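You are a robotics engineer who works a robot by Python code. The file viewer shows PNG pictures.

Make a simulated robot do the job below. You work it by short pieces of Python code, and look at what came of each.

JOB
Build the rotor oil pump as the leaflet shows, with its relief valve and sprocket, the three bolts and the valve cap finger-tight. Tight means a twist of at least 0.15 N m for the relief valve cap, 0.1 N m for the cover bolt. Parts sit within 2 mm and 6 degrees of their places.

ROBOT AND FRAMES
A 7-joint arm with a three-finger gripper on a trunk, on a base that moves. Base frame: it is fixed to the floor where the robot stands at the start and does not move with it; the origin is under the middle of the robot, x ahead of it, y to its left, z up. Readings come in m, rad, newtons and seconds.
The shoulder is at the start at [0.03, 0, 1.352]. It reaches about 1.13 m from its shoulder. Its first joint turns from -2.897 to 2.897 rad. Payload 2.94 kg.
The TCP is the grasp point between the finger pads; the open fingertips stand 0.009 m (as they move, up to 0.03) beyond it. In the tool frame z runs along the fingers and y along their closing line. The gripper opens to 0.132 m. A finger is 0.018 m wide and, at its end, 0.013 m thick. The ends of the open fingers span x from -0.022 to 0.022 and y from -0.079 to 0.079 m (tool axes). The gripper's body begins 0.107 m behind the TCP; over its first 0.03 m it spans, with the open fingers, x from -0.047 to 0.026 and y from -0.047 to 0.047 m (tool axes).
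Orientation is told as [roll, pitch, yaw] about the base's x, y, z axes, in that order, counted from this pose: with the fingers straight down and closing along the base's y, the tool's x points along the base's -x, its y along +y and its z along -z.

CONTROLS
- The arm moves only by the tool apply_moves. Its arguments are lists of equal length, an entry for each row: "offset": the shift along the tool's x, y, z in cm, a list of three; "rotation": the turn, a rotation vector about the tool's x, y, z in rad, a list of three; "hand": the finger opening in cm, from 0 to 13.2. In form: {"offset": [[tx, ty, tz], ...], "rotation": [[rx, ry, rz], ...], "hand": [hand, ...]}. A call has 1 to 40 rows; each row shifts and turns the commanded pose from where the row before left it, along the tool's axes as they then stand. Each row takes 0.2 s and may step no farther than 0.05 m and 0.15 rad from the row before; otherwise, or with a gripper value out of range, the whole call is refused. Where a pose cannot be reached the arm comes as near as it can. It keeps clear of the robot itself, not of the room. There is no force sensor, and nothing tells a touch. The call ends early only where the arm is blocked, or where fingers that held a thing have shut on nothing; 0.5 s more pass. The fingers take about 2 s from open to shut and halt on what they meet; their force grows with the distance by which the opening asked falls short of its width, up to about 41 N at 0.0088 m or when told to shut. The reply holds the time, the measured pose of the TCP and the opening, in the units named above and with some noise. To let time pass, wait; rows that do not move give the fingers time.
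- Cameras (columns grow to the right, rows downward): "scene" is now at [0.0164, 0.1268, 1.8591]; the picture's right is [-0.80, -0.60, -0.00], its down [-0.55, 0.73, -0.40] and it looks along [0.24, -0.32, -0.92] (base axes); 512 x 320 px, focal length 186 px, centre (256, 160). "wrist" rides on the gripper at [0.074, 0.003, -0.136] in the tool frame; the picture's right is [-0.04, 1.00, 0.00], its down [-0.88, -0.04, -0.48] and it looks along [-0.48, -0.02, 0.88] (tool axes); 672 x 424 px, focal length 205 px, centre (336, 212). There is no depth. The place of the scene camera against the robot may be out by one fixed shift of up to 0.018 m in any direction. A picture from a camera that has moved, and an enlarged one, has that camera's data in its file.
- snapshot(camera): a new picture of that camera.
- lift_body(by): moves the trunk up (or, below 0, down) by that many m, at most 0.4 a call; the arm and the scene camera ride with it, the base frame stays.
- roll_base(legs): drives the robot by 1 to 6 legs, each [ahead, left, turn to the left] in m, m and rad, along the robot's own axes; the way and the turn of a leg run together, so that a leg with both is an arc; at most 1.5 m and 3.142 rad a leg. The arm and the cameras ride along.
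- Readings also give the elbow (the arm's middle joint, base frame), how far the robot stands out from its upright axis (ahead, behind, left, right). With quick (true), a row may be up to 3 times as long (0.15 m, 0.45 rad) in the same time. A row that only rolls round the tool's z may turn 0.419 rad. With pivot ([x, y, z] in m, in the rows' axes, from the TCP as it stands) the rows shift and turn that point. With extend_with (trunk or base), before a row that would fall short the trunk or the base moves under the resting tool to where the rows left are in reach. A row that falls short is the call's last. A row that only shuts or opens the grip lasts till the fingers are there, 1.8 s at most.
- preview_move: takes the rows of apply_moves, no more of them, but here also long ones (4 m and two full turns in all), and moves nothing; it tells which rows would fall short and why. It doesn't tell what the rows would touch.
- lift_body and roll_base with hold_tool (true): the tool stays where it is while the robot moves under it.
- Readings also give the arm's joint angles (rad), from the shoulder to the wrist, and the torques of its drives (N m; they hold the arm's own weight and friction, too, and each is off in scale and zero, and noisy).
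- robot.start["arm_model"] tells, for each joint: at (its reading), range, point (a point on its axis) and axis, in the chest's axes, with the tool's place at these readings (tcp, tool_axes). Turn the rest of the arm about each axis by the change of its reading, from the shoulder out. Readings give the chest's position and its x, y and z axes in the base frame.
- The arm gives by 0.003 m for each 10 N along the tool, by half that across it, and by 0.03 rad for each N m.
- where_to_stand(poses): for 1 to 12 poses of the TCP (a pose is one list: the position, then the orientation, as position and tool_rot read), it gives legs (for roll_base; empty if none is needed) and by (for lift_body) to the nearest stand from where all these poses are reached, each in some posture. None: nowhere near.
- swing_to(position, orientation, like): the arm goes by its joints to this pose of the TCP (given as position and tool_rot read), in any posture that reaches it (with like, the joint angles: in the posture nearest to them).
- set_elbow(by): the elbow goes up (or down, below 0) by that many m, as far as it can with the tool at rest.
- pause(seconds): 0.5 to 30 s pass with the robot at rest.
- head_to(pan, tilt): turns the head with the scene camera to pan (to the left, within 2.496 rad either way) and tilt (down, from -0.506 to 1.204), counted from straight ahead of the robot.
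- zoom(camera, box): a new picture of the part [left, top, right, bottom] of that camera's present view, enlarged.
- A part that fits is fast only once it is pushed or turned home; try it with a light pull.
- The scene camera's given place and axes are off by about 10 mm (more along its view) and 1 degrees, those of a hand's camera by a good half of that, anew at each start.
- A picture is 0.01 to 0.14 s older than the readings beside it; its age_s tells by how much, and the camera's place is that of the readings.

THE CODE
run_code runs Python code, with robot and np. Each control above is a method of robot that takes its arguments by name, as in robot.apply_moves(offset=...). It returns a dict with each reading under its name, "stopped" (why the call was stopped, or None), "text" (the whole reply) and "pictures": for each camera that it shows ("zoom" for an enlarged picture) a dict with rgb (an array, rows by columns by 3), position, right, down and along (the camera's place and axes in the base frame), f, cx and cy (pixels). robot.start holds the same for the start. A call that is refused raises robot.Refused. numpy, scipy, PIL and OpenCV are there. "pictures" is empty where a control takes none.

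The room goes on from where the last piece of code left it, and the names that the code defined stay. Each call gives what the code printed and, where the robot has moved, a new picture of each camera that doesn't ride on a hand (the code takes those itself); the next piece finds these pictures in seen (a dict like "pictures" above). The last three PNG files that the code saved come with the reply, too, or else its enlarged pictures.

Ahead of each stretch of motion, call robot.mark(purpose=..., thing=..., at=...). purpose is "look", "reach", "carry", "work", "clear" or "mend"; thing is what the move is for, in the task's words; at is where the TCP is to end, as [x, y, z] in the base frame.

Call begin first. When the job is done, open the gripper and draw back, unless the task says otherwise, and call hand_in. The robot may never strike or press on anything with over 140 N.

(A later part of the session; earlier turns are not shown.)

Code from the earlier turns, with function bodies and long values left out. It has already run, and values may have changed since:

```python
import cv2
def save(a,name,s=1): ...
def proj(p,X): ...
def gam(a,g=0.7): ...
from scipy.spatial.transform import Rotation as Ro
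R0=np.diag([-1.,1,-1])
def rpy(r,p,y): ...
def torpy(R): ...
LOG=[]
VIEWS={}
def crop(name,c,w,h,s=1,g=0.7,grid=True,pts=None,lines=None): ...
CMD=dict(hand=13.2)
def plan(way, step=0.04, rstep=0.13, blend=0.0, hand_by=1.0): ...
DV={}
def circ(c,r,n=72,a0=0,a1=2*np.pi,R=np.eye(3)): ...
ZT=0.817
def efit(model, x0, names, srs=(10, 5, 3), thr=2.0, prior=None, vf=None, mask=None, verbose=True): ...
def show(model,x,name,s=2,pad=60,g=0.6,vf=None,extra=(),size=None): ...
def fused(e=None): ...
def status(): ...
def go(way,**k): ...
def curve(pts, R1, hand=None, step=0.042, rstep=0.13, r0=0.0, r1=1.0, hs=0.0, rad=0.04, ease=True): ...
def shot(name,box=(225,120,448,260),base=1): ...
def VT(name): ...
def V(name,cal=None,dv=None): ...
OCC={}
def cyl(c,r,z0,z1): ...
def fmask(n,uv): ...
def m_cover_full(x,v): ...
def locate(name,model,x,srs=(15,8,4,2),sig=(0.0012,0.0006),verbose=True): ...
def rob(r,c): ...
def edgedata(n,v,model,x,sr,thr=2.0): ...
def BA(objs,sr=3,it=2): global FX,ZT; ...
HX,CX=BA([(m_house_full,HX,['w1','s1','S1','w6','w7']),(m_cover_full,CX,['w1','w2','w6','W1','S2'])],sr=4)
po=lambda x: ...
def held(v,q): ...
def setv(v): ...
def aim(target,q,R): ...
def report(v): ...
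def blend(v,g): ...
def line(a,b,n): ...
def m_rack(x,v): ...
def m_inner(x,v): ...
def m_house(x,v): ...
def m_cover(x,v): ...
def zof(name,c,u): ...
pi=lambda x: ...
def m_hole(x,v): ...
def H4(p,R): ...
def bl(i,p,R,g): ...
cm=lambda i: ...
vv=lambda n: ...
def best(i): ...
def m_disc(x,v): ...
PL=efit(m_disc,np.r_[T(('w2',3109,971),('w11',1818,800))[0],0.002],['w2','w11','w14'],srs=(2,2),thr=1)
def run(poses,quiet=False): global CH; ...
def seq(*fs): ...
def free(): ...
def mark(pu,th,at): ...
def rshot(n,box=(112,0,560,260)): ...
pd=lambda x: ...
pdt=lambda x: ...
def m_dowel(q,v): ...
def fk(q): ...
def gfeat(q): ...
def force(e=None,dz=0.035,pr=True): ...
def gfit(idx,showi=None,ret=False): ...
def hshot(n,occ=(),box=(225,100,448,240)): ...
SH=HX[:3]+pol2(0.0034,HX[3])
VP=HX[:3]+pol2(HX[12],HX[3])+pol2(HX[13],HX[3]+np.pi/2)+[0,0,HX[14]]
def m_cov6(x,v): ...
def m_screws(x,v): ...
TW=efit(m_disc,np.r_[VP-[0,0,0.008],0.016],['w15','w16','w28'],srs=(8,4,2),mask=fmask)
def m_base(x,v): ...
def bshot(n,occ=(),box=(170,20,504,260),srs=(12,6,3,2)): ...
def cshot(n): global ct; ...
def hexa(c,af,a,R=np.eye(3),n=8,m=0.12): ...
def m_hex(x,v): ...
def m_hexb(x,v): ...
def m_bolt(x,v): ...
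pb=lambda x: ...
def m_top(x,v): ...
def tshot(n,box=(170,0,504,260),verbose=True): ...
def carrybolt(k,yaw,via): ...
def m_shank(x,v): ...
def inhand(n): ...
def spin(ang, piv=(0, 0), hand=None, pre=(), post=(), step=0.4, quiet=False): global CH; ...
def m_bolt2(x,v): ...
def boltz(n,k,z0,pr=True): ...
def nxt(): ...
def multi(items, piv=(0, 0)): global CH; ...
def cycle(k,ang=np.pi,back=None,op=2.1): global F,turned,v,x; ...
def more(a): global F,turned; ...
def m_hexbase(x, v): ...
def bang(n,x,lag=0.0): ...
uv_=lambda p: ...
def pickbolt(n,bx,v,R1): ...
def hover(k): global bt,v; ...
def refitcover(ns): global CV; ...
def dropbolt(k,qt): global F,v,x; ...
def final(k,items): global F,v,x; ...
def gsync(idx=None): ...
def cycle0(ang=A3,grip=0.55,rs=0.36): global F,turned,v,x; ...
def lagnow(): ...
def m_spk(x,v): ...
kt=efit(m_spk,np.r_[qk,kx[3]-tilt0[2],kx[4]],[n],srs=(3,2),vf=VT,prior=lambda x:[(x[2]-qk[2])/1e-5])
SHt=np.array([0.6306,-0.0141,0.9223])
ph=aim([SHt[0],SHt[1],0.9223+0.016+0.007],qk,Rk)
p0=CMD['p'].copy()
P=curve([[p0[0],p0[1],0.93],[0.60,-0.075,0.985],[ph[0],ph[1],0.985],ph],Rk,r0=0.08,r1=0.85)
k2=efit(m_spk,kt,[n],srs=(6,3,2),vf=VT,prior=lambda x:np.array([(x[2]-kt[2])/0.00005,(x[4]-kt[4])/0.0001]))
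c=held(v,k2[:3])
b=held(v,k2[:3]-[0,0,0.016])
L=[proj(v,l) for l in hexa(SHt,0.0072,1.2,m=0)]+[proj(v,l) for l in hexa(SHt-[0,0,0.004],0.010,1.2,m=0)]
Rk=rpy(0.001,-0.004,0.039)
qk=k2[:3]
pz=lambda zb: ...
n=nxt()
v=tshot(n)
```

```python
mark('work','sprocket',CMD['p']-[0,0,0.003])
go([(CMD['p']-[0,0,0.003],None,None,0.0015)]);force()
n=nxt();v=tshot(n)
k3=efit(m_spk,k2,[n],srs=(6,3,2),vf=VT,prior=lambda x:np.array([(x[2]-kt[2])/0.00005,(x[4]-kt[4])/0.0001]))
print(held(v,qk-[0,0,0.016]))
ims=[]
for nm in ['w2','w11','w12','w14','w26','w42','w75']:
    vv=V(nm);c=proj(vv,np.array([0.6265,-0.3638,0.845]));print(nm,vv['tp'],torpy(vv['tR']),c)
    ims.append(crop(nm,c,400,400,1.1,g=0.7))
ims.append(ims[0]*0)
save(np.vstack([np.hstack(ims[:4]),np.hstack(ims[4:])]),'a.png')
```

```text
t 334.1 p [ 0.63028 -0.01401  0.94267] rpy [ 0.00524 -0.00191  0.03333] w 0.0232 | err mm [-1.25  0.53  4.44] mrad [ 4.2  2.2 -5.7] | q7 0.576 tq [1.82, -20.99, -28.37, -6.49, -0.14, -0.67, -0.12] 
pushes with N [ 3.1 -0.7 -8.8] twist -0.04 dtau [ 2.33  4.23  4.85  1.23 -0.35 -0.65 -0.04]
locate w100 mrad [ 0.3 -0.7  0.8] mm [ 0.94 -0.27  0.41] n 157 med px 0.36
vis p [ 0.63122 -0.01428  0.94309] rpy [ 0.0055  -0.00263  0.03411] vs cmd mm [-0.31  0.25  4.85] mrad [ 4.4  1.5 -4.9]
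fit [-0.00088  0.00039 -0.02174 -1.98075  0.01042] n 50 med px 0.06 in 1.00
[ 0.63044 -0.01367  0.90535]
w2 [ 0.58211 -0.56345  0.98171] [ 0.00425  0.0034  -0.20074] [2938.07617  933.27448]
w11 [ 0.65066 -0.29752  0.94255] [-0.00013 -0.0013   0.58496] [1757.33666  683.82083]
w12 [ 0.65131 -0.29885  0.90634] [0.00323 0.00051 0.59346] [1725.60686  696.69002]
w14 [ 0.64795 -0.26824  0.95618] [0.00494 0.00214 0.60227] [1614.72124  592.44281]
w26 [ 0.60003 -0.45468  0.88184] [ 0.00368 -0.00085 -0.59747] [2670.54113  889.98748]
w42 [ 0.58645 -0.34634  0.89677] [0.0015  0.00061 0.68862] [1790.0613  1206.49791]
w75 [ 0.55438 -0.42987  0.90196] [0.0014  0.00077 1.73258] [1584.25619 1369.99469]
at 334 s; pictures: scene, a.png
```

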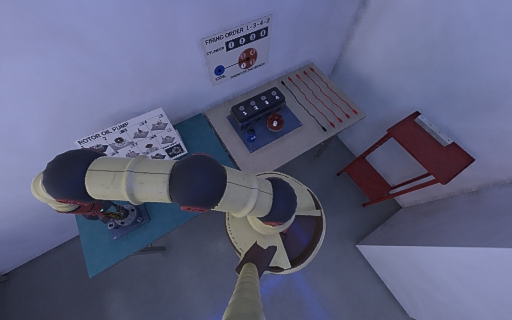

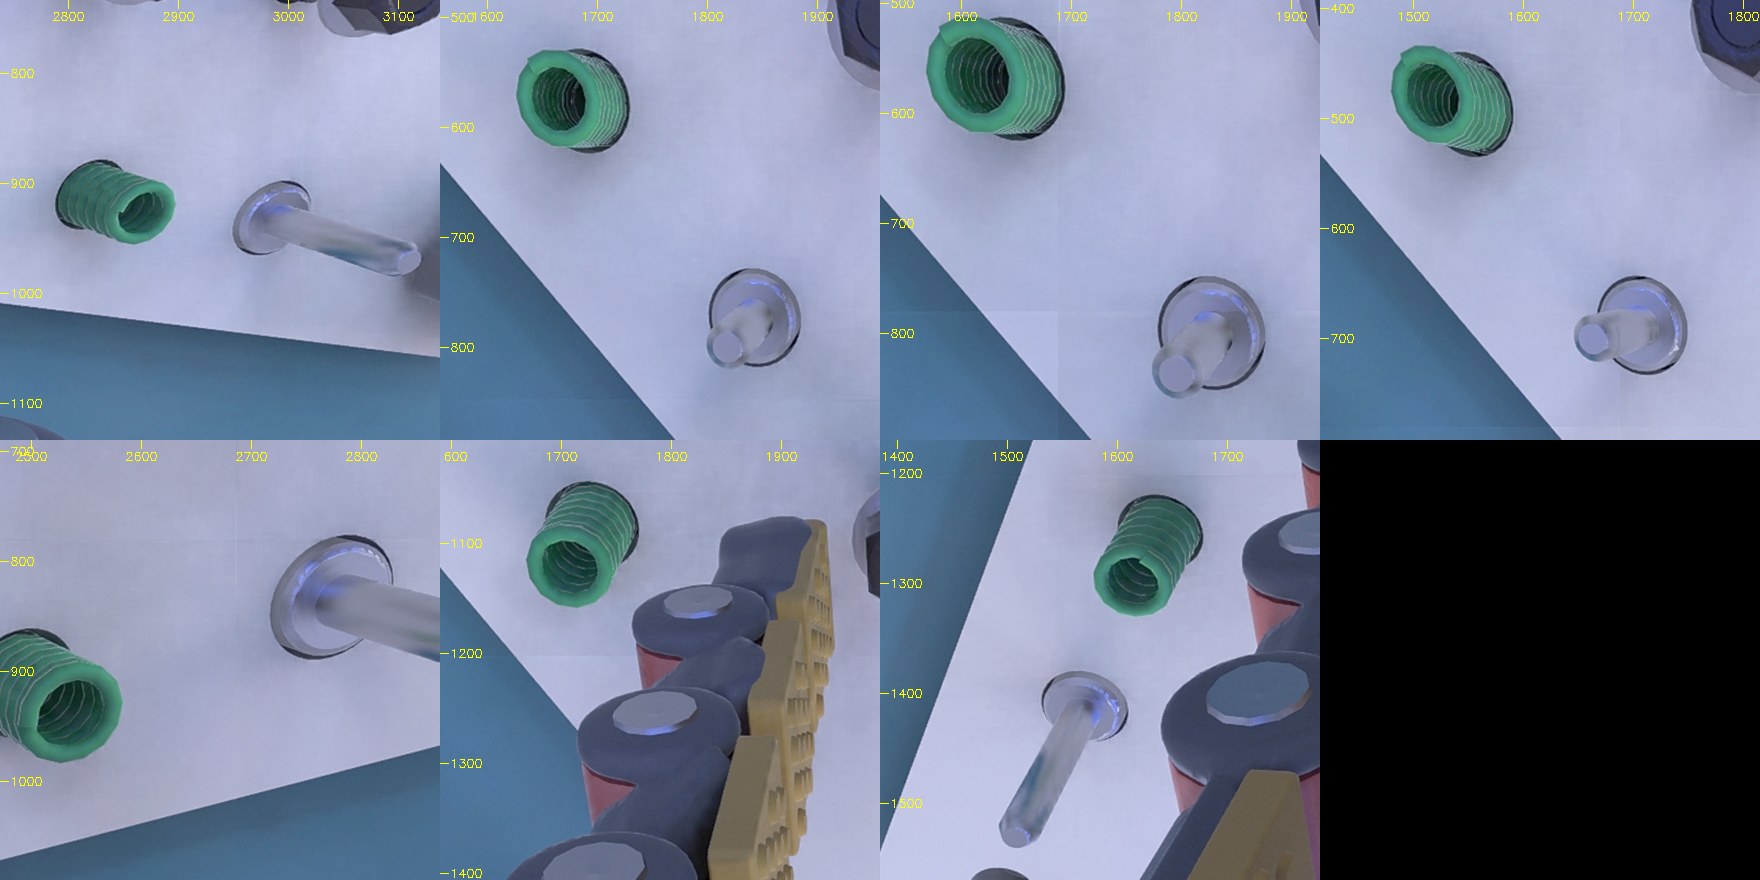

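```python
mark('clear','sprocket',CMD['p']+[0,0,0.03])
multi([('d',np.array([0,0,0.004])),('h',3.6)]);force()
gsync()
Rp=rpy(0,0,0.04);qp0=np.array([-0.0064,0.0003,0])
ph=aim([PL[0],PL[1],0.906],qp0,Rp)
mark('reach','plunger',aim([PL[0],PL[1],0.8826],qp0,Rp))
p0=CMD['p'].copy()
P=curve([[p0[0],p0[1],0.985],[ph[0],ph[1]+0.02,0.945],ph],Rp,hand=2.4,hs=0.3,rad=0.035)
print(len(P));print(np.round([q[0] for q in P],3))
run(P);free();force()
n=nxt();v=rshot(n)
save(crop(n,(2022,1000),1200,900,0.9),'a.png')
```

```text
t 335.0 p [ 0.63065 -0.01441  0.94268] rpy [ 0.00357 -0.00032  0.03326] w 0.0364 | err mm [-0.87  0.13  0.44] mrad [ 2.4  3.8 -5.7] | q7 0.576 tq [-0.81, -25.12, -32.56, -7.48, 0.16, -0.18, -0.05] 
pushes with N [ 0.4  0.2 -1.1] twist 0.03 dtau [-0.3   0.06  0.65  0.24 -0.05 -0.16  0.03]
Traceback (most recent call last):
  File "code108", line 3, in <module>
    gsync()
    ~~~~~^^
  File "code88", line 6, in gsync
    M=gfit(idx or FREE[I0:])@CH;CMD['p'],CMD['R']=M[:3,3].copy(),M[:3,:3].copy()
      ~~~~^^^^^^^^^^^^^^^^^^
  File "code52", line 3, in gfit
    B={i:best(i) for i in set(idx)|set(showi or [])}
         ~~~~^^^
  File "code43", line 14, in best
    if v.get('log')==i and n in DV: return vv(n)
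                                           ~~^^^
TypeError: 'dict' object is not callable
at 335 s; pictures: scene
```

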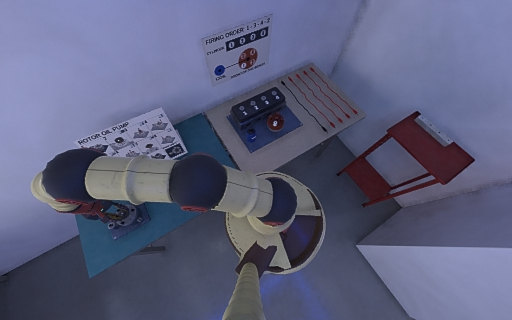

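```python
def best(i):
    for n_,v_ in VIEWS.items():
        if v_.get('log')==i and n_ in DV: return V(n_)['tp'],V(n_)['tR']
    return fused(LOG[i])
gsync();print(CMD['p'],torpy(CMD['R']))
Rp=rpy(0,0,0.04);qp0=np.array([-0.0064,0.0003,0])
ph=aim([PL[0],PL[1],0.906],qp0,Rp)
mark('reach','plunger',aim([PL[0],PL[1],0.8826],qp0,Rp))
p0=CMD['p'].copy()
P=curve([[p0[0],p0[1],0.985],[ph[0],ph[1]+0.02,0.945],ph],Rp,hand=2.4,hs=0.3,rad=0.035)
print(len(P));print(np.round([q[0] for q in P],3))
run(P);free();force()
n=nxt();v=rshot(n)
save(crop(n,(2022,1000),1200,900,0.9),'a.png')
```

```text
[ 0.6314  -0.01503  0.94212] [-0.00093 -0.00289  0.03761]
15
[[ 0.631 -0.015  0.953]
 [ 0.631 -0.015  0.966]
 [ 0.632 -0.025  0.98 ]
 [ 0.632 -0.049  0.981]
 [ 0.633 -0.079  0.977]
 [ 0.634 -0.115  0.972]
 [ 0.635 -0.154  0.967]
 [ 0.636 -0.194  0.962]
 [ 0.637 -0.234  0.957]
 [ 0.638 -0.269  0.952]
 [ 0.639 -0.299  0.948]
 [ 0.64  -0.322  0.94 ]
 [ 0.64  -0.334  0.927]
 [ 0.64  -0.34   0.916]
 [ 0.64  -0.345  0.906]]
t 338.4 p [ 0.6373  -0.3448   0.90678] rpy [-0.00096  0.00182  0.03582] w 0.0243 | err mm [-2.51  0.34  0.78] mrad [-1.   1.8 -4.2] | q7 0.086 tq [-1.19, -21.83, -29.32, -5.13, 0.17, -0.11, -0.08] 
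pushes with N [ 0.1  0.4 -0.2] twist -0.00 dtau [-0.66 -0.35  0.11  0.14 -0.04 -0.09 -0.  ]
locate w101 mrad [-0.1  0.1 -0.5] mm [-0.1  -0.64  0.01] n 98 med px 0.09
vis p [ 0.63719 -0.34544  0.90679] rpy [-0.0011   0.00196  0.0353 ] vs cmd mm [-2.61 -0.3   0.79] mrad [-1.2  1.9 -4.7]
at 338 s; pictures: scene, a.png
```

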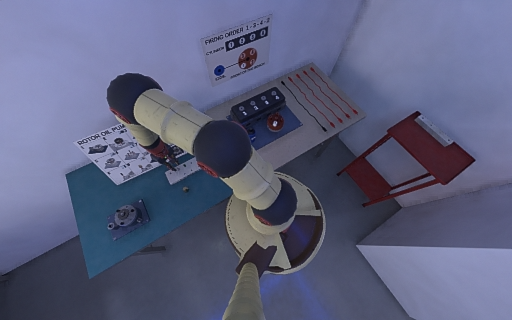

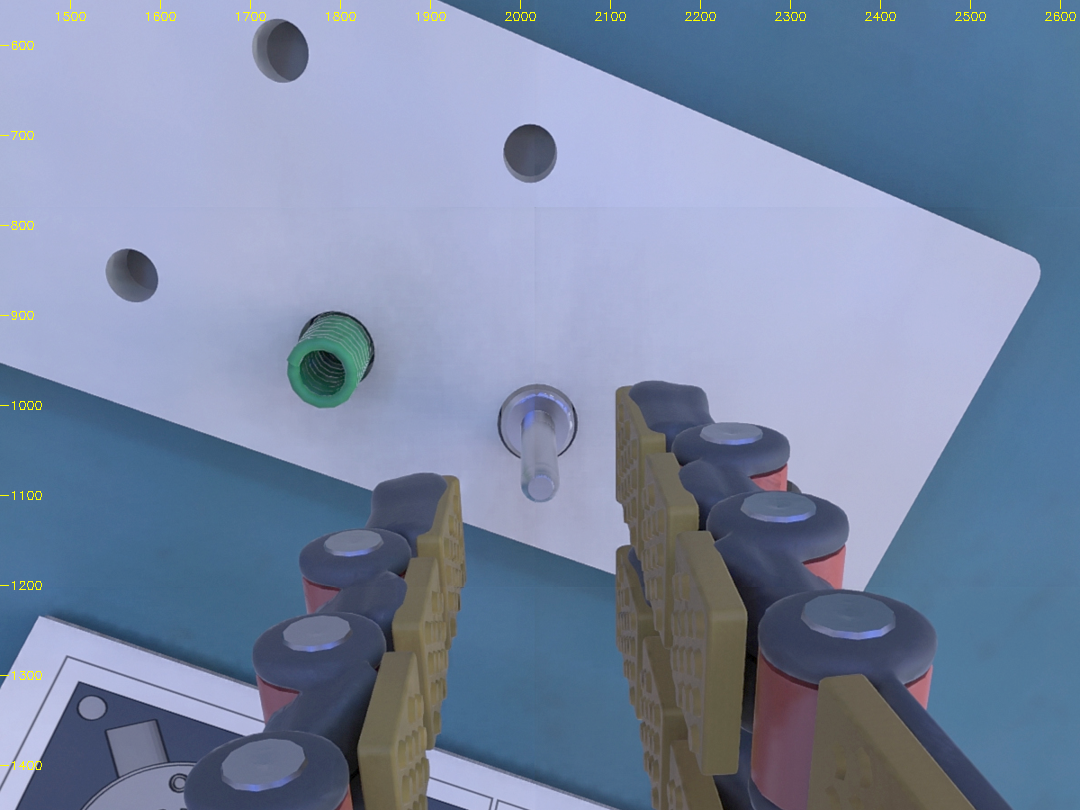

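```python
PL2=efit(m_disc,PL,[n],srs=(4,2),prior=lambda x:np.array([(x[2]-PL[2])/0.00005,(x[3]-PL[3])/0.0001]))
PL3=efit(m_disc,PL,[n,'w11','w12','w14','w75','w2'],srs=(4,2))
m_body=lambda x,v:[(circ(x[:3],x[3],40),-1)]
m_rh=lambda x,v:[(circ(x[:3],x[3],40),1)]
PB=efit(m_body,[PL[0],PL[1],0.8334,0.007],[n,'w11','w12','w14','w75','w26'],srs=(4,2))
PH=efit(m_rh,[PL[0],PL[1],0.8334,0.0075],[n,'w11','w12','w14','w75','w26'],srs=(4,2))
L=lambda v:[proj(v,m_disc(PL3,v)[0][0]),proj(v,m_disc(PB,v)[0][0]),proj(v,m_disc(PH,v)[0][0])]
save(np.hstack([crop(k,proj(V(k),np.array([PL[0],PL[1],0.845])),200,200,3,lines=L(V(k))) for k in [n,'w12','w26']]),'a.png')
r=robot.zoom(camera='scene',box=[100,190,160,245]);save(gam(r['pictures']['zoom']['rgb'],0.7).astype(np.uint8),'b.png')
```

```text
fit [ 0.63356 -0.34493  0.86917  0.00232] n 42 med px 0.31 in 0.69
fit [ 0.63333 -0.34518  0.86913  0.00212] n 240 med px 0.45 in 0.82
fit [ 0.63341 -0.34528  0.8342   0.00703] n 205 med px 0.24 in 0.83
fit [ 0.6334  -0.34527  0.83325  0.00772] n 213 med px 0.15 in 0.96
at 338 s; pictures: a.png, b.png
```

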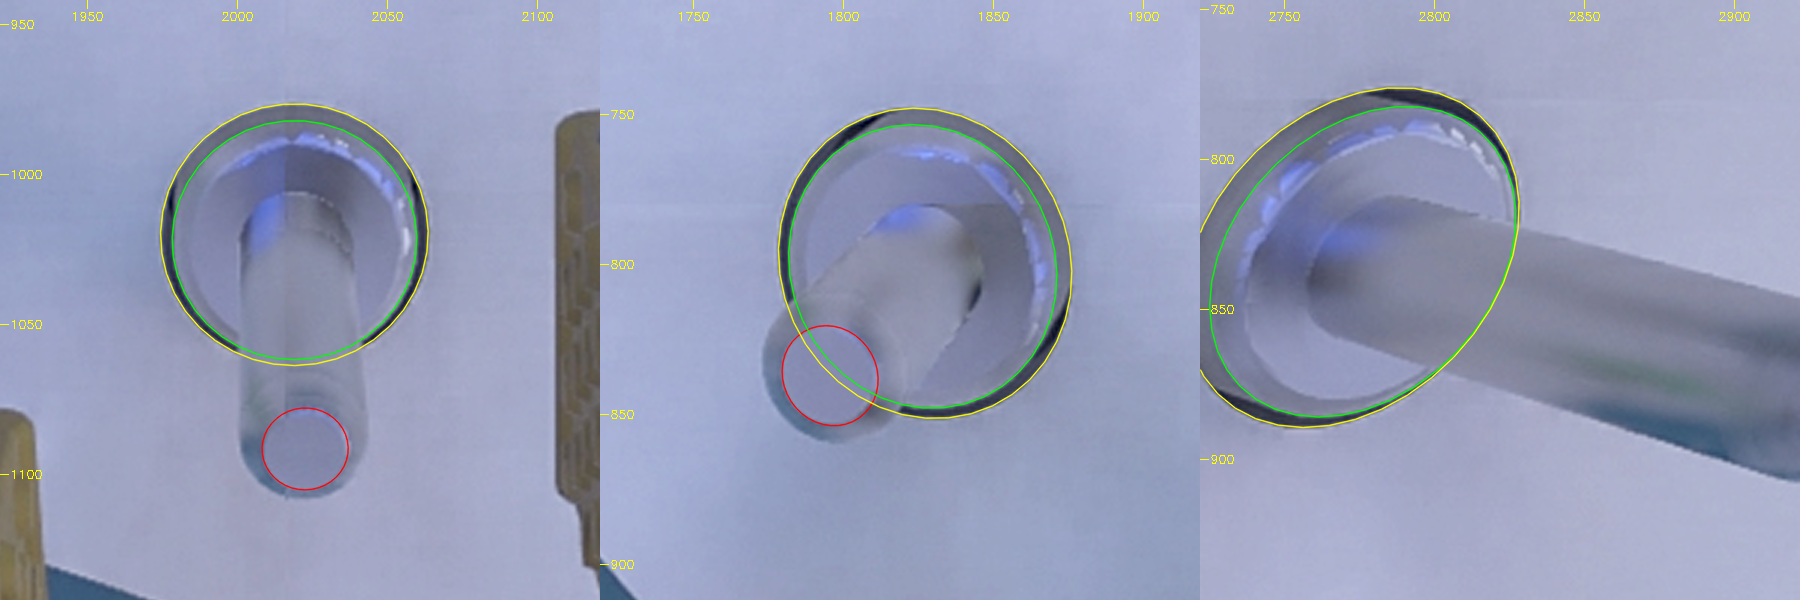

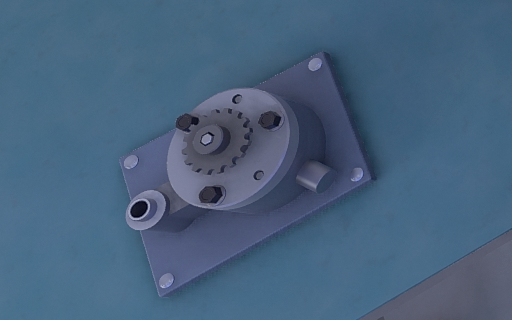

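```python
blend(v,0.75)
PLt=np.array([0.6334,-0.34525,0.8692])
pg=aim([PLt[0],PLt[1],0.882],qp0,Rp)
go([(pg,Rp,1.6,0.009)]);free();force()
n=nxt();v=rshot(n)
print('stem in tool',R0@v['tR'].T@(PLt-v['tp']))
save(crop(n,(2022,1130),500,450,2),'a.png')
```

```text
t 339.5 p [ 0.63965 -0.34412  0.8828 ] rpy [-0.00176  0.00171  0.04431] w 0.0162 | err mm [-0.16  1.18  0.8 ] mrad [-1.8  1.6  4.3] | q7 0.082 tq [-0.64, -21.81, -29.21, -5.08, 0.17, -0.13, -0.04] 
pushes with N [ 0.3 -0.  -0.5] twist 0.04 dtau [-0.11  0.03 -0.03  0.01 -0.03 -0.11  0.04]
locate w102 mrad [ 0.1  0.  -0.4] mm [-0.03 -0.22 -0.38] n 98 med px 0.07
vis p [ 0.63962 -0.34434  0.88242] rpy [-0.00168  0.00174  0.04389] vs cmd mm [-0.19  0.96  0.42] mrad [-1.7  1.7  3.9]
stem in tool [-0.00623 -0.00062 -0.01323]
at 339 s; pictures: scene, a.png
```

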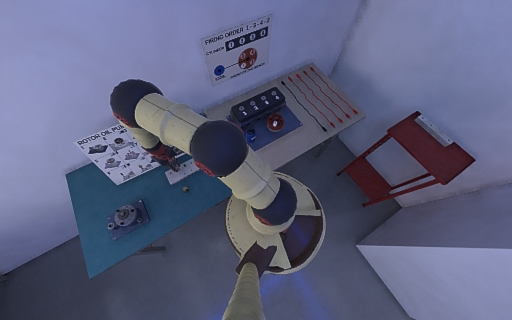

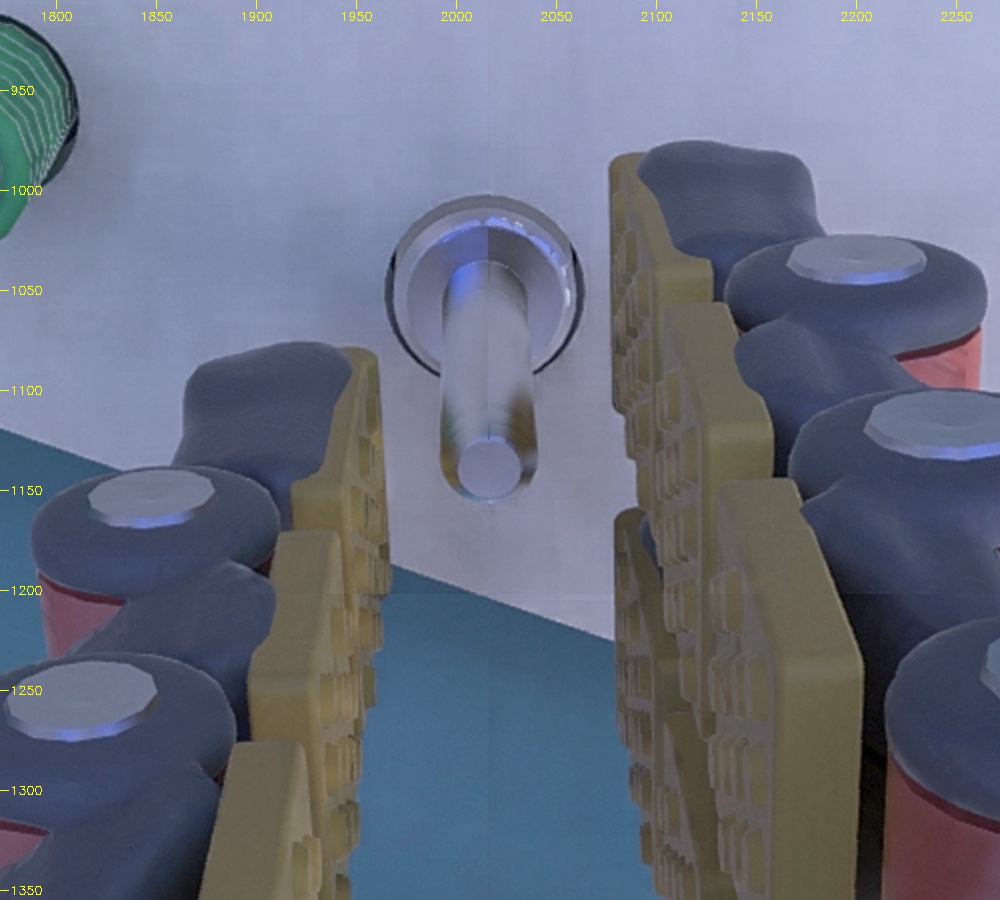

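```python
print([ (round(e['clock']),e['cmd']['hand'],round(e['width'],4)) for e in LOG[19:45] if 'cmd' in e and e['cmd']['hand']<1.0])
blend(v,0.6)
pg=aim([PLt[0],PLt[1],0.882],[-0.0064,0.0001,0],Rp)
go([(pg,Rp,None),(pg,Rp,0.2)]);force()
n=nxt();v=rshot(n)
print('stem in tool',R0@v['tR'].T@(PLt-v['tp']))
def m_plg(x,v):
    # x: top centre(3), lean x, lean y ; in whichever frame v is
    a=np.array([x[3],x[4],1.0]);a/=np.linalg.norm(a);t=np.array(x[:3])
    Q=Ro.from_rotvec(np.cross([0,0,1],a)).as_matrix()
    d=t[:2]-v['position'][:2];b=np.arctan2(d[1],d[0])
    c=t-a*0.035
    return [(circ(t,0.00215,30,R=Q),0),(circ(c,0.00703,16,b+0.75,b+1.6,R=Q),0),(circ(c,0.00703,16,b-1.6,b-0.75,R=Q),0)]
g0=np.r_[R0@v['tR'].T@(PLt-v['tp']),0,0]
g1=efit(m_plg,g0,[n],srs=(4,2),vf=VT,prior=lambda x:np.array([(x[2]-g0[2])/0.00002]))
save(np.hstack([crop(n,(2022,1110),300,300,3),show(m_plg,g1,n,s=3,vf=VT,size=(300,300))]),'a.png')
```

```text
[(37, 0.25, 0.0107), (46, 0.15, 0.0076), (51, 0.15, 0.0076), (53, 0.15, 0.0076), (54, 0.15, 0.0076), (63, 0.15, 0.0076), (68, 0.15, 0.0076), (70, 0.15, 0.0076), (71, 0.15, 0.0076), (100, 0.5, 0.0124)]
t 340.7 p [ 0.63964 -0.34422  0.88149] rpy [ 0.00149 -0.00564  0.04249] w 0.0062 | err mm [-0.16  0.88 -0.51] mrad [ 1.7 -5.6  2.5] | q7 0.072 tq [-0.4, -21.91, -29.19, -5.13, 0.2, -0.03, -0.08] 
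pushes with N [ 0.  -0.1  0.2] twist -0.00 dtau [ 0.13 -0.13 -0.11 -0.1  -0.   -0.01 -0.  ]
locate w103 mrad [0.  0.1 0.9] mm [ 0.08 -0.53 -0.09] n 97 med px 0.12
vis p [ 0.63972 -0.34475  0.8814 ] rpy [ 0.0015  -0.00549  0.04336] vs cmd mm [-0.08  0.35 -0.6 ] mrad [ 1.7 -5.4  3.4]
stem in tool [-0.0064  -0.00025 -0.01217]
fit [-0.00613  0.00017 -0.01217  0.01207  0.01292] n 56 med px 0.56 in 0.68
at 341 s; pictures: scene, a.png
```

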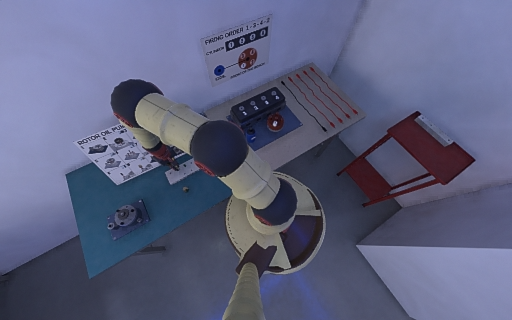

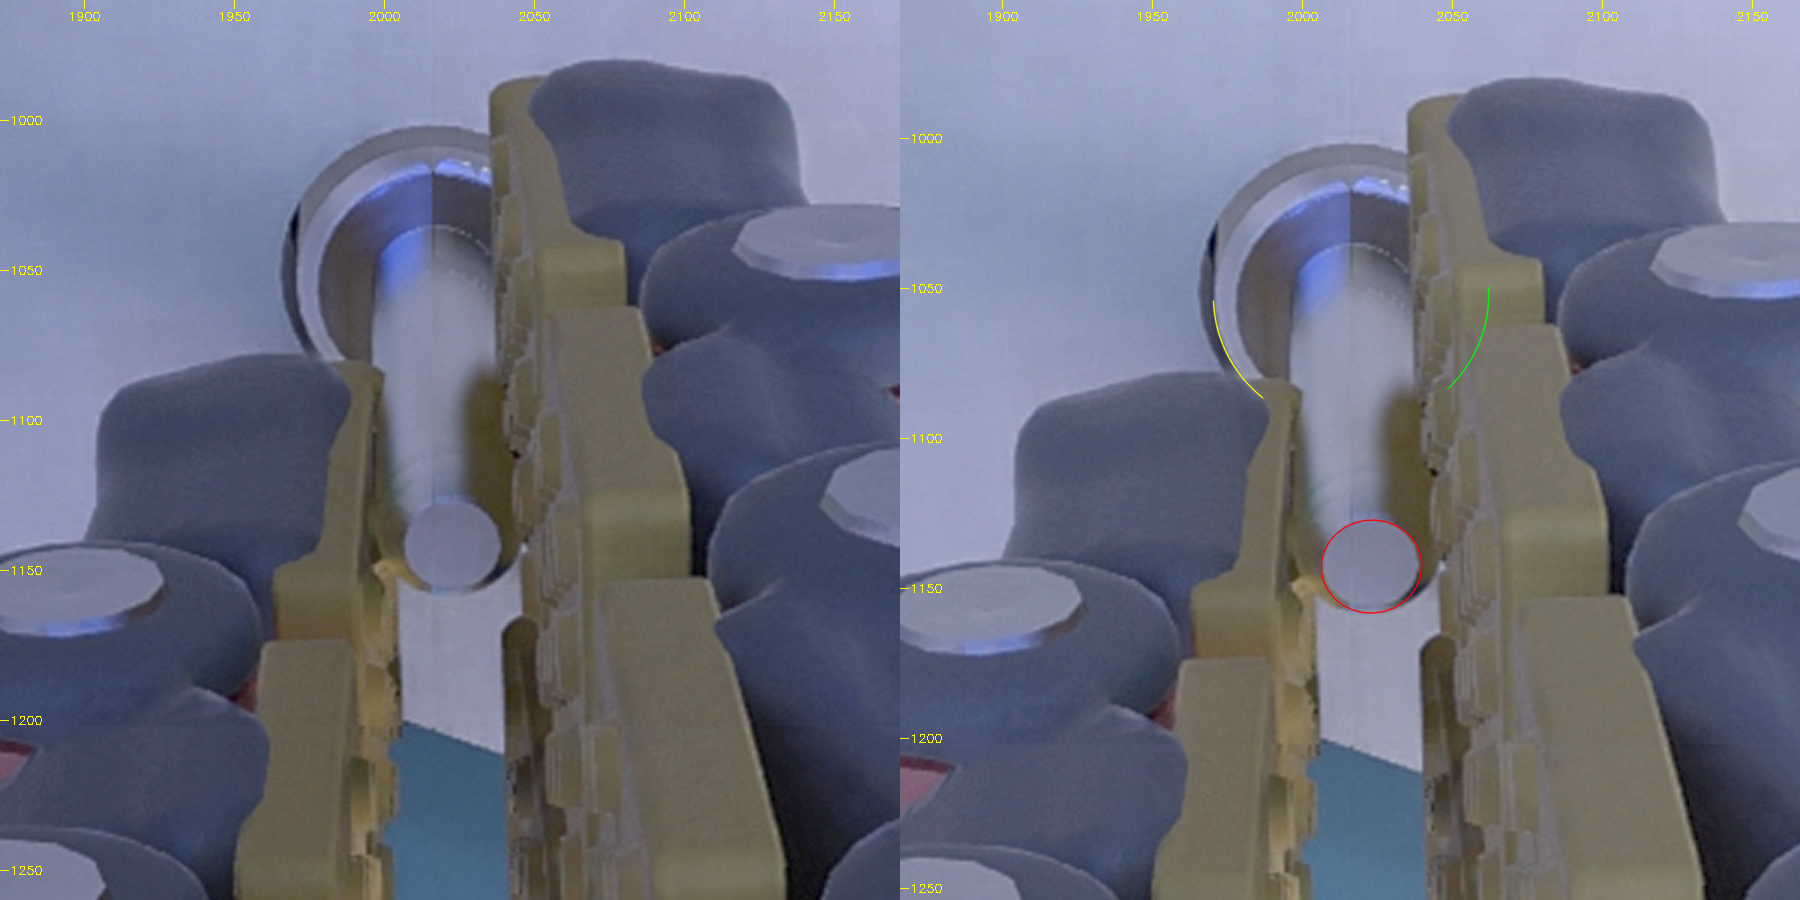

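```python
wg=n
gsync();print(CMD['p'],torpy(CMD['R']))
qpb=np.array([-0.0066,-0.0001,-0.0601])
ph=aim([VP[0],VP[1],VP[2]+0.012],qpb,Rp)
mark('carry','relief valve plunger',aim([VP[0],VP[1],0.8535],qpb,Rp))
p0=CMD['p'].copy()
P=seq(lambda:plan([(p0+[0,0,0.004],None,None),(p0+[0,0,0.011],None,None)]),lambda:curve([[p0[0],p0[1],0.96],[0.651,-0.09,1.0],[ph[0],ph[1],1.0],ph],Rp,rad=0.035,r0=0.1))
print(len(P));print(np.round([q[0] for q in P],3))
run(P);free();force()
def tshot(n,box=(170,0,504,260),verbose=True,occ=None,bore=False):
    shot(n,box);v=V(n)
    OCC[n]=[proj(v,cyl(SH,0.027,0.905,0.9225))]+([proj(VT(n),o) for o in occ] if occ else [])
    body=cv2.convexHull(proj(v,cyl(HX,0.051,ZT+0.01,HX[2]+0.016)).astype(np.float32))
    keep=[i>3 or cv2.pointPolygonTest(body,tuple(map(float,proj(v,c[0].mean(0)))),True)<-35 for i,c in enumerate(m_top(None,v))]
    v=locate(n,lambda x,v:[c for c,k in zip(m_top(x,v),keep) if k],None,srs=(12,6,3,2),verbose=verbose);report(v);return v
occP=[cyl(qpb,0.0078,-0.0601,-0.046),cyl(qpb,0.004,-0.012,-0.046)]
n=nxt();v=tshot(n,box=(112,0,448,260),occ=occP)
save(show(m_top,None,n,s=0.8,pad=150),'a.png')
save(crop(n,(2022,1060),300,300,3),'b.png')
```

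```text
[ 0.64109 -0.34546  0.88144] [ 0.0012  -0.00183  0.03985]
22
[[ 0.641 -0.345  0.885]
 [ 0.641 -0.345  0.892]
 [ 0.641 -0.345  0.903]
 [ 0.641 -0.345  0.915]
 [ 0.641 -0.345  0.93 ]
 [ 0.641 -0.341  0.948]
 [ 0.642 -0.324  0.962]
 [ 0.643 -0.296  0.968]
 [ 0.644 -0.264  0.973]
 [ 0.646 -0.228  0.978]
 [ 0.647 -0.189  0.985]
 [ 0.649 -0.149  0.991]
 [ 0.65  -0.108  0.997]
 [ 0.652 -0.069  1.   ]
 [ 0.654 -0.033  1.   ]
 [ 0.656 -0.     1.   ]
 [ 0.658  0.028  1.   ]
 [ 0.659  0.051  0.998]
 [ 0.66   0.066  0.988]
 [ 0.66   0.069  0.974]
 [ 0.66   0.069  0.962]
 [ 0.66   0.069  0.952]]
t 345.6 p [0.65911 0.06922 0.95109] rpy [ 0.00348 -0.00038  0.04374] w 0.0062 | err mm [-0.99  0.24 -0.45] mrad [ 3.5 -0.2  3.7] | q7 0.635 tq [-0.64, -27.47, -34.56, -8.86, 0.22, -0.11, -0.09] 
pushes with N [ 0.1  0.2 -0.7] twist -0.01 dtau [-0.11  0.17  0.53  0.14  0.02 -0.08 -0.01]
locate w104 mrad [ 0.5 -0.3  0.2] mm [0.2  0.65 0.09] n 130 med px 0.37
vis p [0.65931 0.06986 0.95118] rpy [ 0.00393 -0.00071  0.04394] vs cmd mm [-0.8   0.89 -0.36] mrad [ 4.  -0.5  3.9]
at 346 s; pictures: scene, a.png, b.png
```

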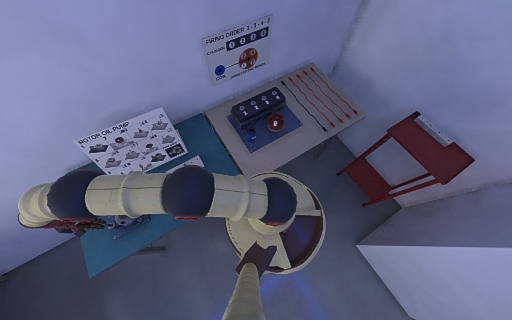

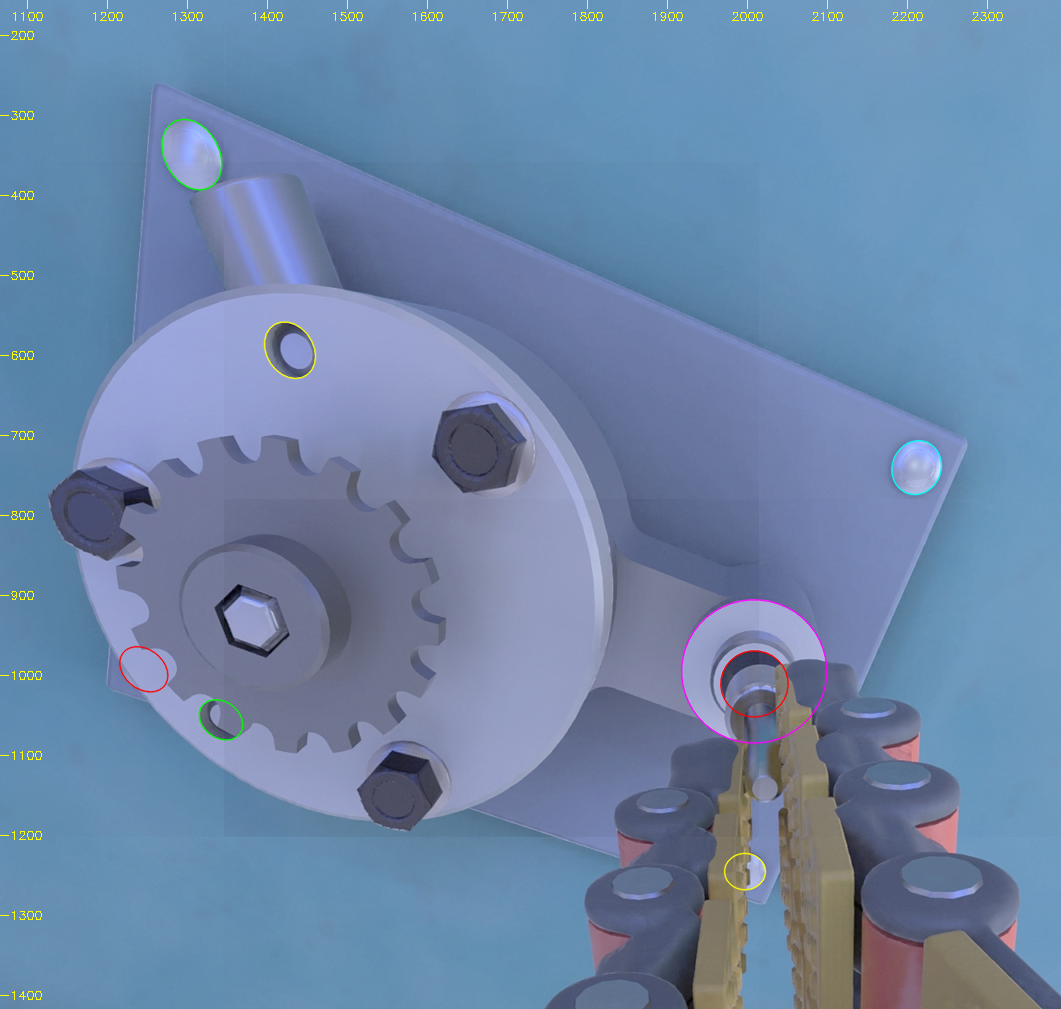

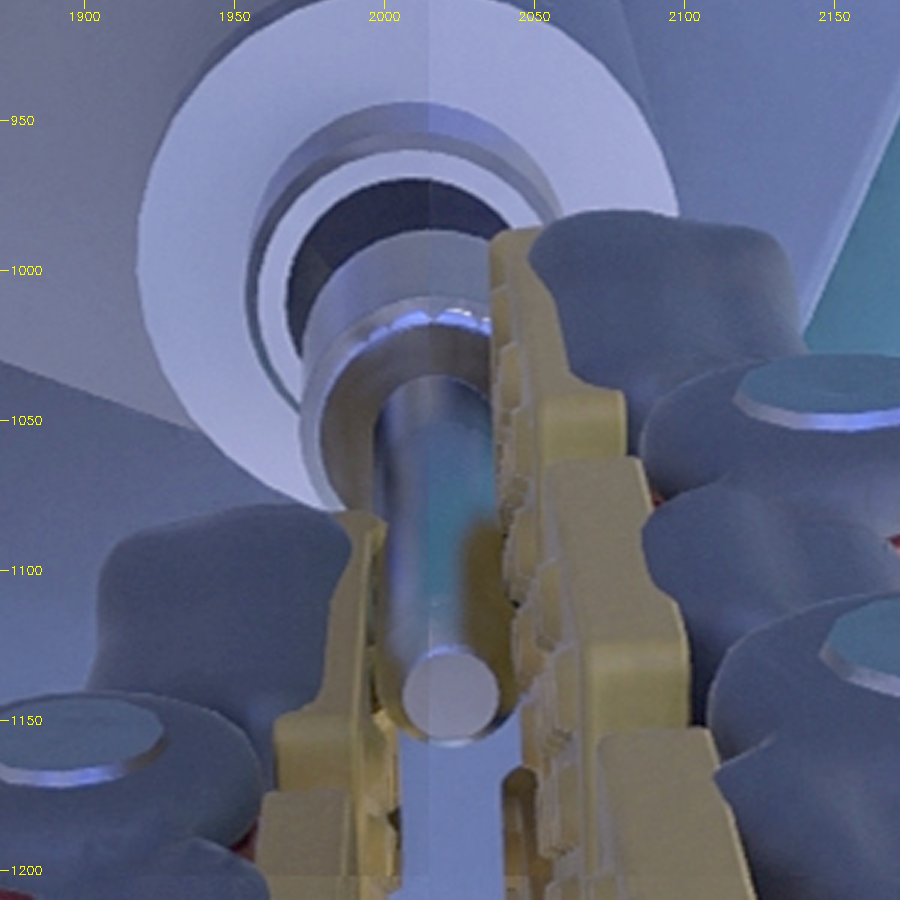

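```python
def m_plg(x,v):
    a=np.array([x[3],x[4],1.0]);a/=np.linalg.norm(a);t=np.array(x[:3])
    Q=Ro.from_rotvec(np.cross([0,0,1],a)).as_matrix()
    d=t[:2]-v['position'][:2];b=np.arctan2(d[1],d[0])
    return [(circ(t,x[5],30,R=Q),0),(circ(t-a*0.035,0.00703,14,b-1.6,b-0.8,R=Q),0),(circ(t-a*0.034,x[6],14,b-2.3,b-0.8,R=Q),0),(circ(t-a*x[7],0.00703,24,b-3.5,b-1.7,R=Q),0),(circ(t-a*0.035,0.00703,24,b-3.5,b-2.0,R=Q),0)]
g0=np.r_[-0.0064,0.0001,-0.01217,0.0055,0.008,0.00215,0.006,0.045]
g1=efit(m_plg,g0,[n],srs=(4,2),vf=VT,prior=lambda x:np.array([(x[2]-g0[2])/0.00002,(x[6]-0.006)/0.00005]))
m_vb=lambda x,v:[(circ([x[0],x[1],VP[2]],x[2],24,2.35,4.9),1),(circ([x[0],x[1],VP[2]],x[3],24,2.2,5.0),-1),(circ([x[0],x[1],TW[2]],x[4],40,1.8,5.7),-1)]
vb=efit(m_vb,[VP[0],VP[1],0.0072,0.0088,0.016],[n],srs=(4,2))
print(VP,TW)
bot=g1[:3]-np.array([g1[3],g1[4],1])*0.048
print('bottom in tool',bot,'world',held(v,bot),'vs bore',(held(v,bot)[:2]-vb[:2])*1e3)
save(crop(n,(2015,1040),260,280,4,lines=[proj(VT(n),q[0]) for q in m_plg(g1,VT(n))]+[proj(v,q[0]) for q in m_vb(vb,v)]),'a.png')
```

```text
fit [-0.00629  0.00007 -0.01217  0.0041   0.00465  0.00206  0.00596  0.04739] n 108 med px 0.15 in 0.84
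fit [0.65345 0.06861 0.00714 0.00874 0.01603] n 88 med px 0.09 in 1.00
[0.65351 0.06861 0.87944] [0.65351 0.06866 0.87133 0.01604]
bottom in tool [-0.00649 -0.00015 -0.06017] world [0.65286 0.06966 0.891  ] vs bore [-0.58368  1.05516]
at 346 s; pictures: a.png
```

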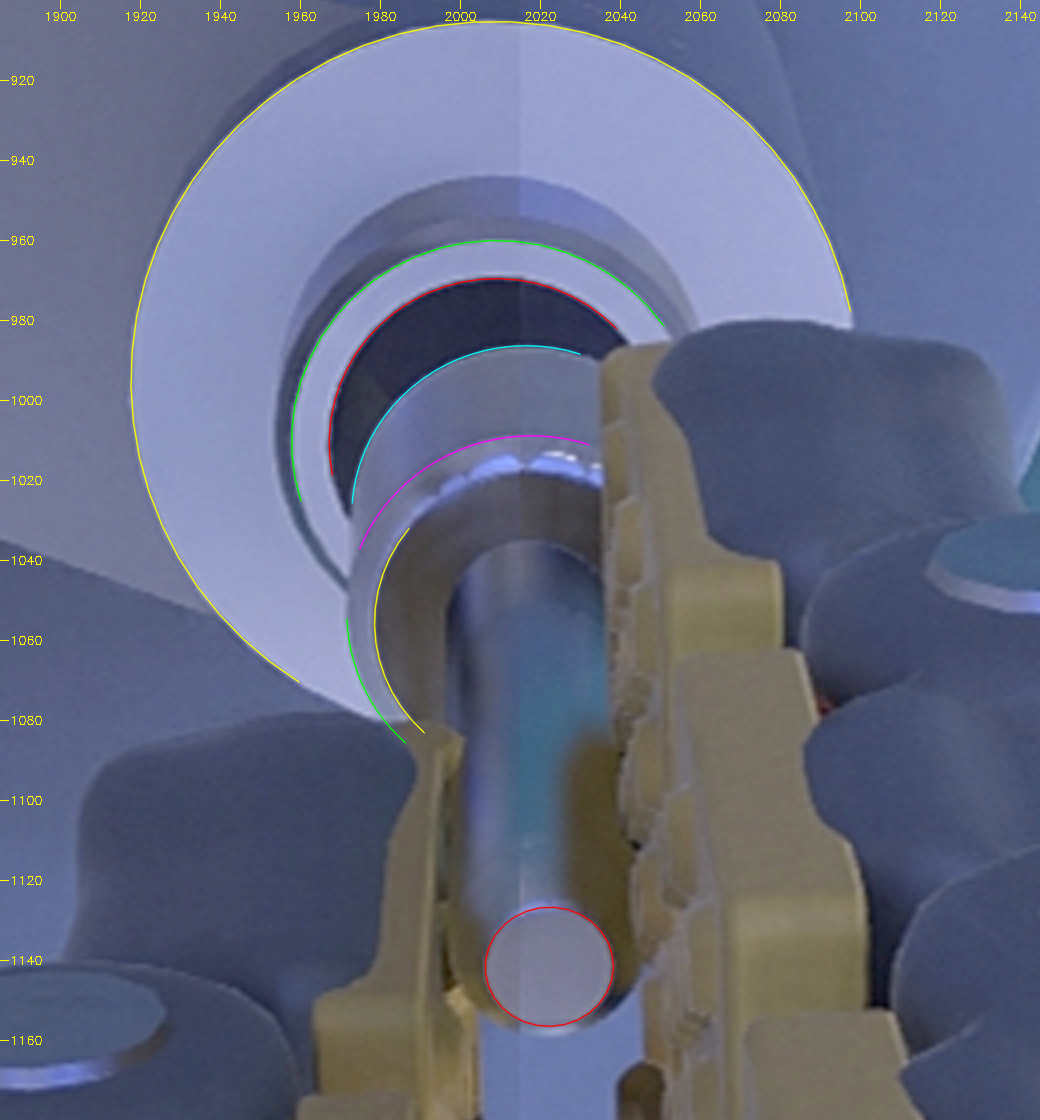

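```python
blend(v,0.6)
qpb=bot.copy();VB=np.array([0.65348,0.06861,VP[2]])
Rp2=rpy(0.0046,-0.004,0.04)
pz=lambda zb:aim([VB[0],VB[1],zb],qpb,Rp2)
go([(pz(VB[2]+0.002),Rp2,None,0.005),(pz(VB[2]-0.003),Rp2,None,0.0013)]);force()
def pshot():
    global n,v,g2
    n=nxt();v=tshot(n,box=(112,0,448,260),occ=occP)
    g2=efit(lambda x,v:m_plg(x,v)[:3],g1,[n],srs=(4,2),vf=VT,prior=lambda x:np.r_[(x[2]-g1[2])/0.00002,(x[5:]-g1[5:])/0.00002])
    b=g2[:3]-np.array([g2[3],g2[4],1])*0.048
    print('bottom in tool',b,'vs bore mm',(held(v,b)-VB)*1e3)
    save(crop(n,(2015,1040),300,300,3),'a.png')
pshot()
```

```text
t 347.4 p [0.66017 0.06878 0.93764] rpy [ 0.00621 -0.00172  0.03482] w 0.0062 | err mm [0.44 0.04 1.01] mrad [ 1.5  2.3 -5.2] | q7 0.641 tq [-0.74, -27.52, -35.92, -9.94, 0.1, -0.11, -0.1] 
pushes with N [0.5 0.1 0.8] twist -0.02 dtau [-0.21  0.17 -0.96 -1.02 -0.1  -0.08 -0.02]
locate w105 mrad [-0.3  0.3  1.8] mm [ 0.09 -0.1  -0.14] n 118 med px 0.41
vis p [0.66026 0.06868 0.9375 ] rpy [ 0.00588 -0.00136  0.03664] vs cmd mm [ 0.53 -0.05  0.86] mrad [ 1.2  2.7 -3.4]
fit [-0.00632  0.00005 -0.01217  0.00089  0.00411  0.00206  0.00596  0.04739] n 62 med px 0.19 in 0.79
bottom in tool [-0.00636 -0.00014 -0.06017] vs bore mm [ 0.49674  0.05268 -2.1196 ]
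at 347 s; pictures: scene, a.png
```

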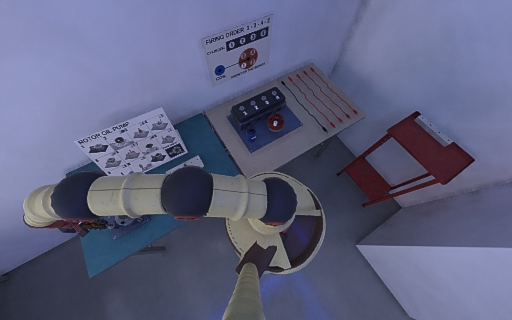

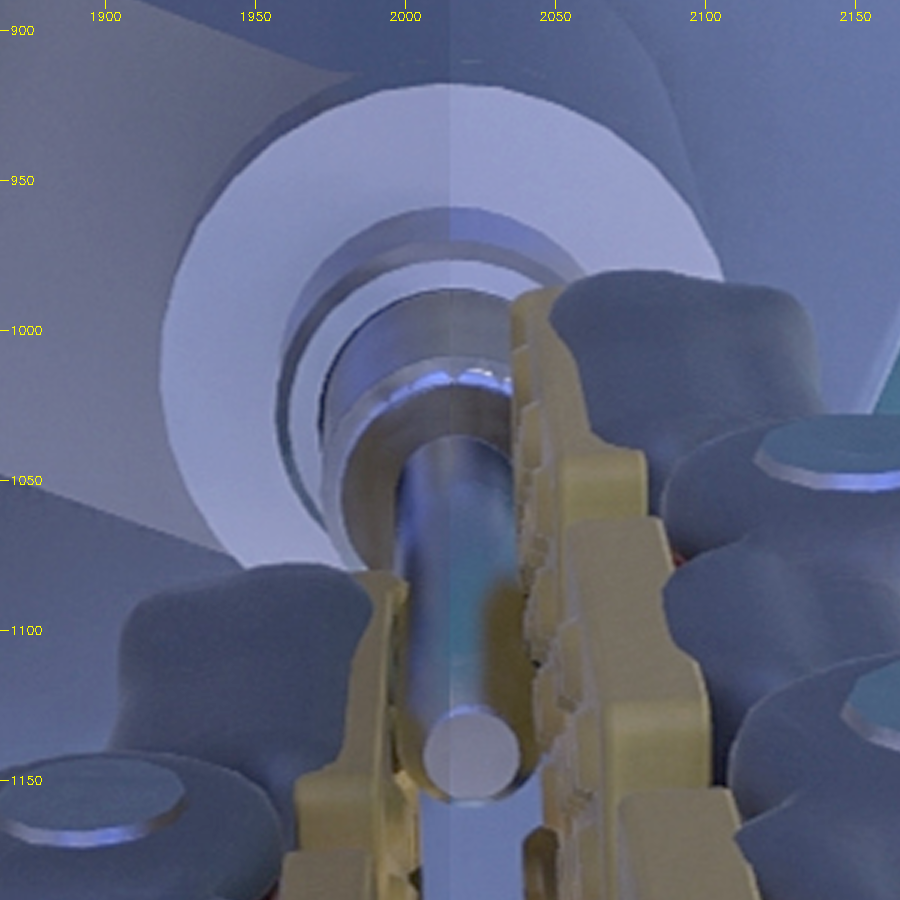

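```python
go([(pz(0.859)-[0.0002,0,0],Rp2,None,0.0045),(pz(0.8515)-[0.0002,0,0],Rp2,None,0.002)]);force()
pshot()
```

```text
t 349.1 p [0.65982 0.0679  0.91295] rpy [ 0.00785 -0.00372  0.03545] w 0.0062 | err mm [ 0.29 -0.83  1.26] mrad [ 3.2  0.4 -4.5] | q7 0.641 tq [-1.37, -26.16, -33.31, -8.39, 0.22, 0.0, -0.06] 
pushes with N [-0.2  0.3 -1.9] twist 0.02 dtau [-0.84  1.63  1.38  0.39  0.02  0.03  0.02]
locate w106 mrad [ 0.1 -0.2 -0.1] mm [-0.11  0.3   0.33] n 105 med px 0.28
vis p [0.65971 0.0682  0.91329] rpy [ 0.00799 -0.00391  0.03535] vs cmd mm [ 0.18 -0.54  1.59] mrad [ 3.4  0.2 -4.6]
fit [-0.0063   0.00005 -0.01217  0.0044   0.00712  0.00206  0.00596  0.04739] n 61 med px 0.67 in 0.52
bottom in tool [-0.00652 -0.00029 -0.06017] vs bore mm [ -0.05132  -0.44145 -26.34922]
at 349 s; pictures: scene, a.png
```

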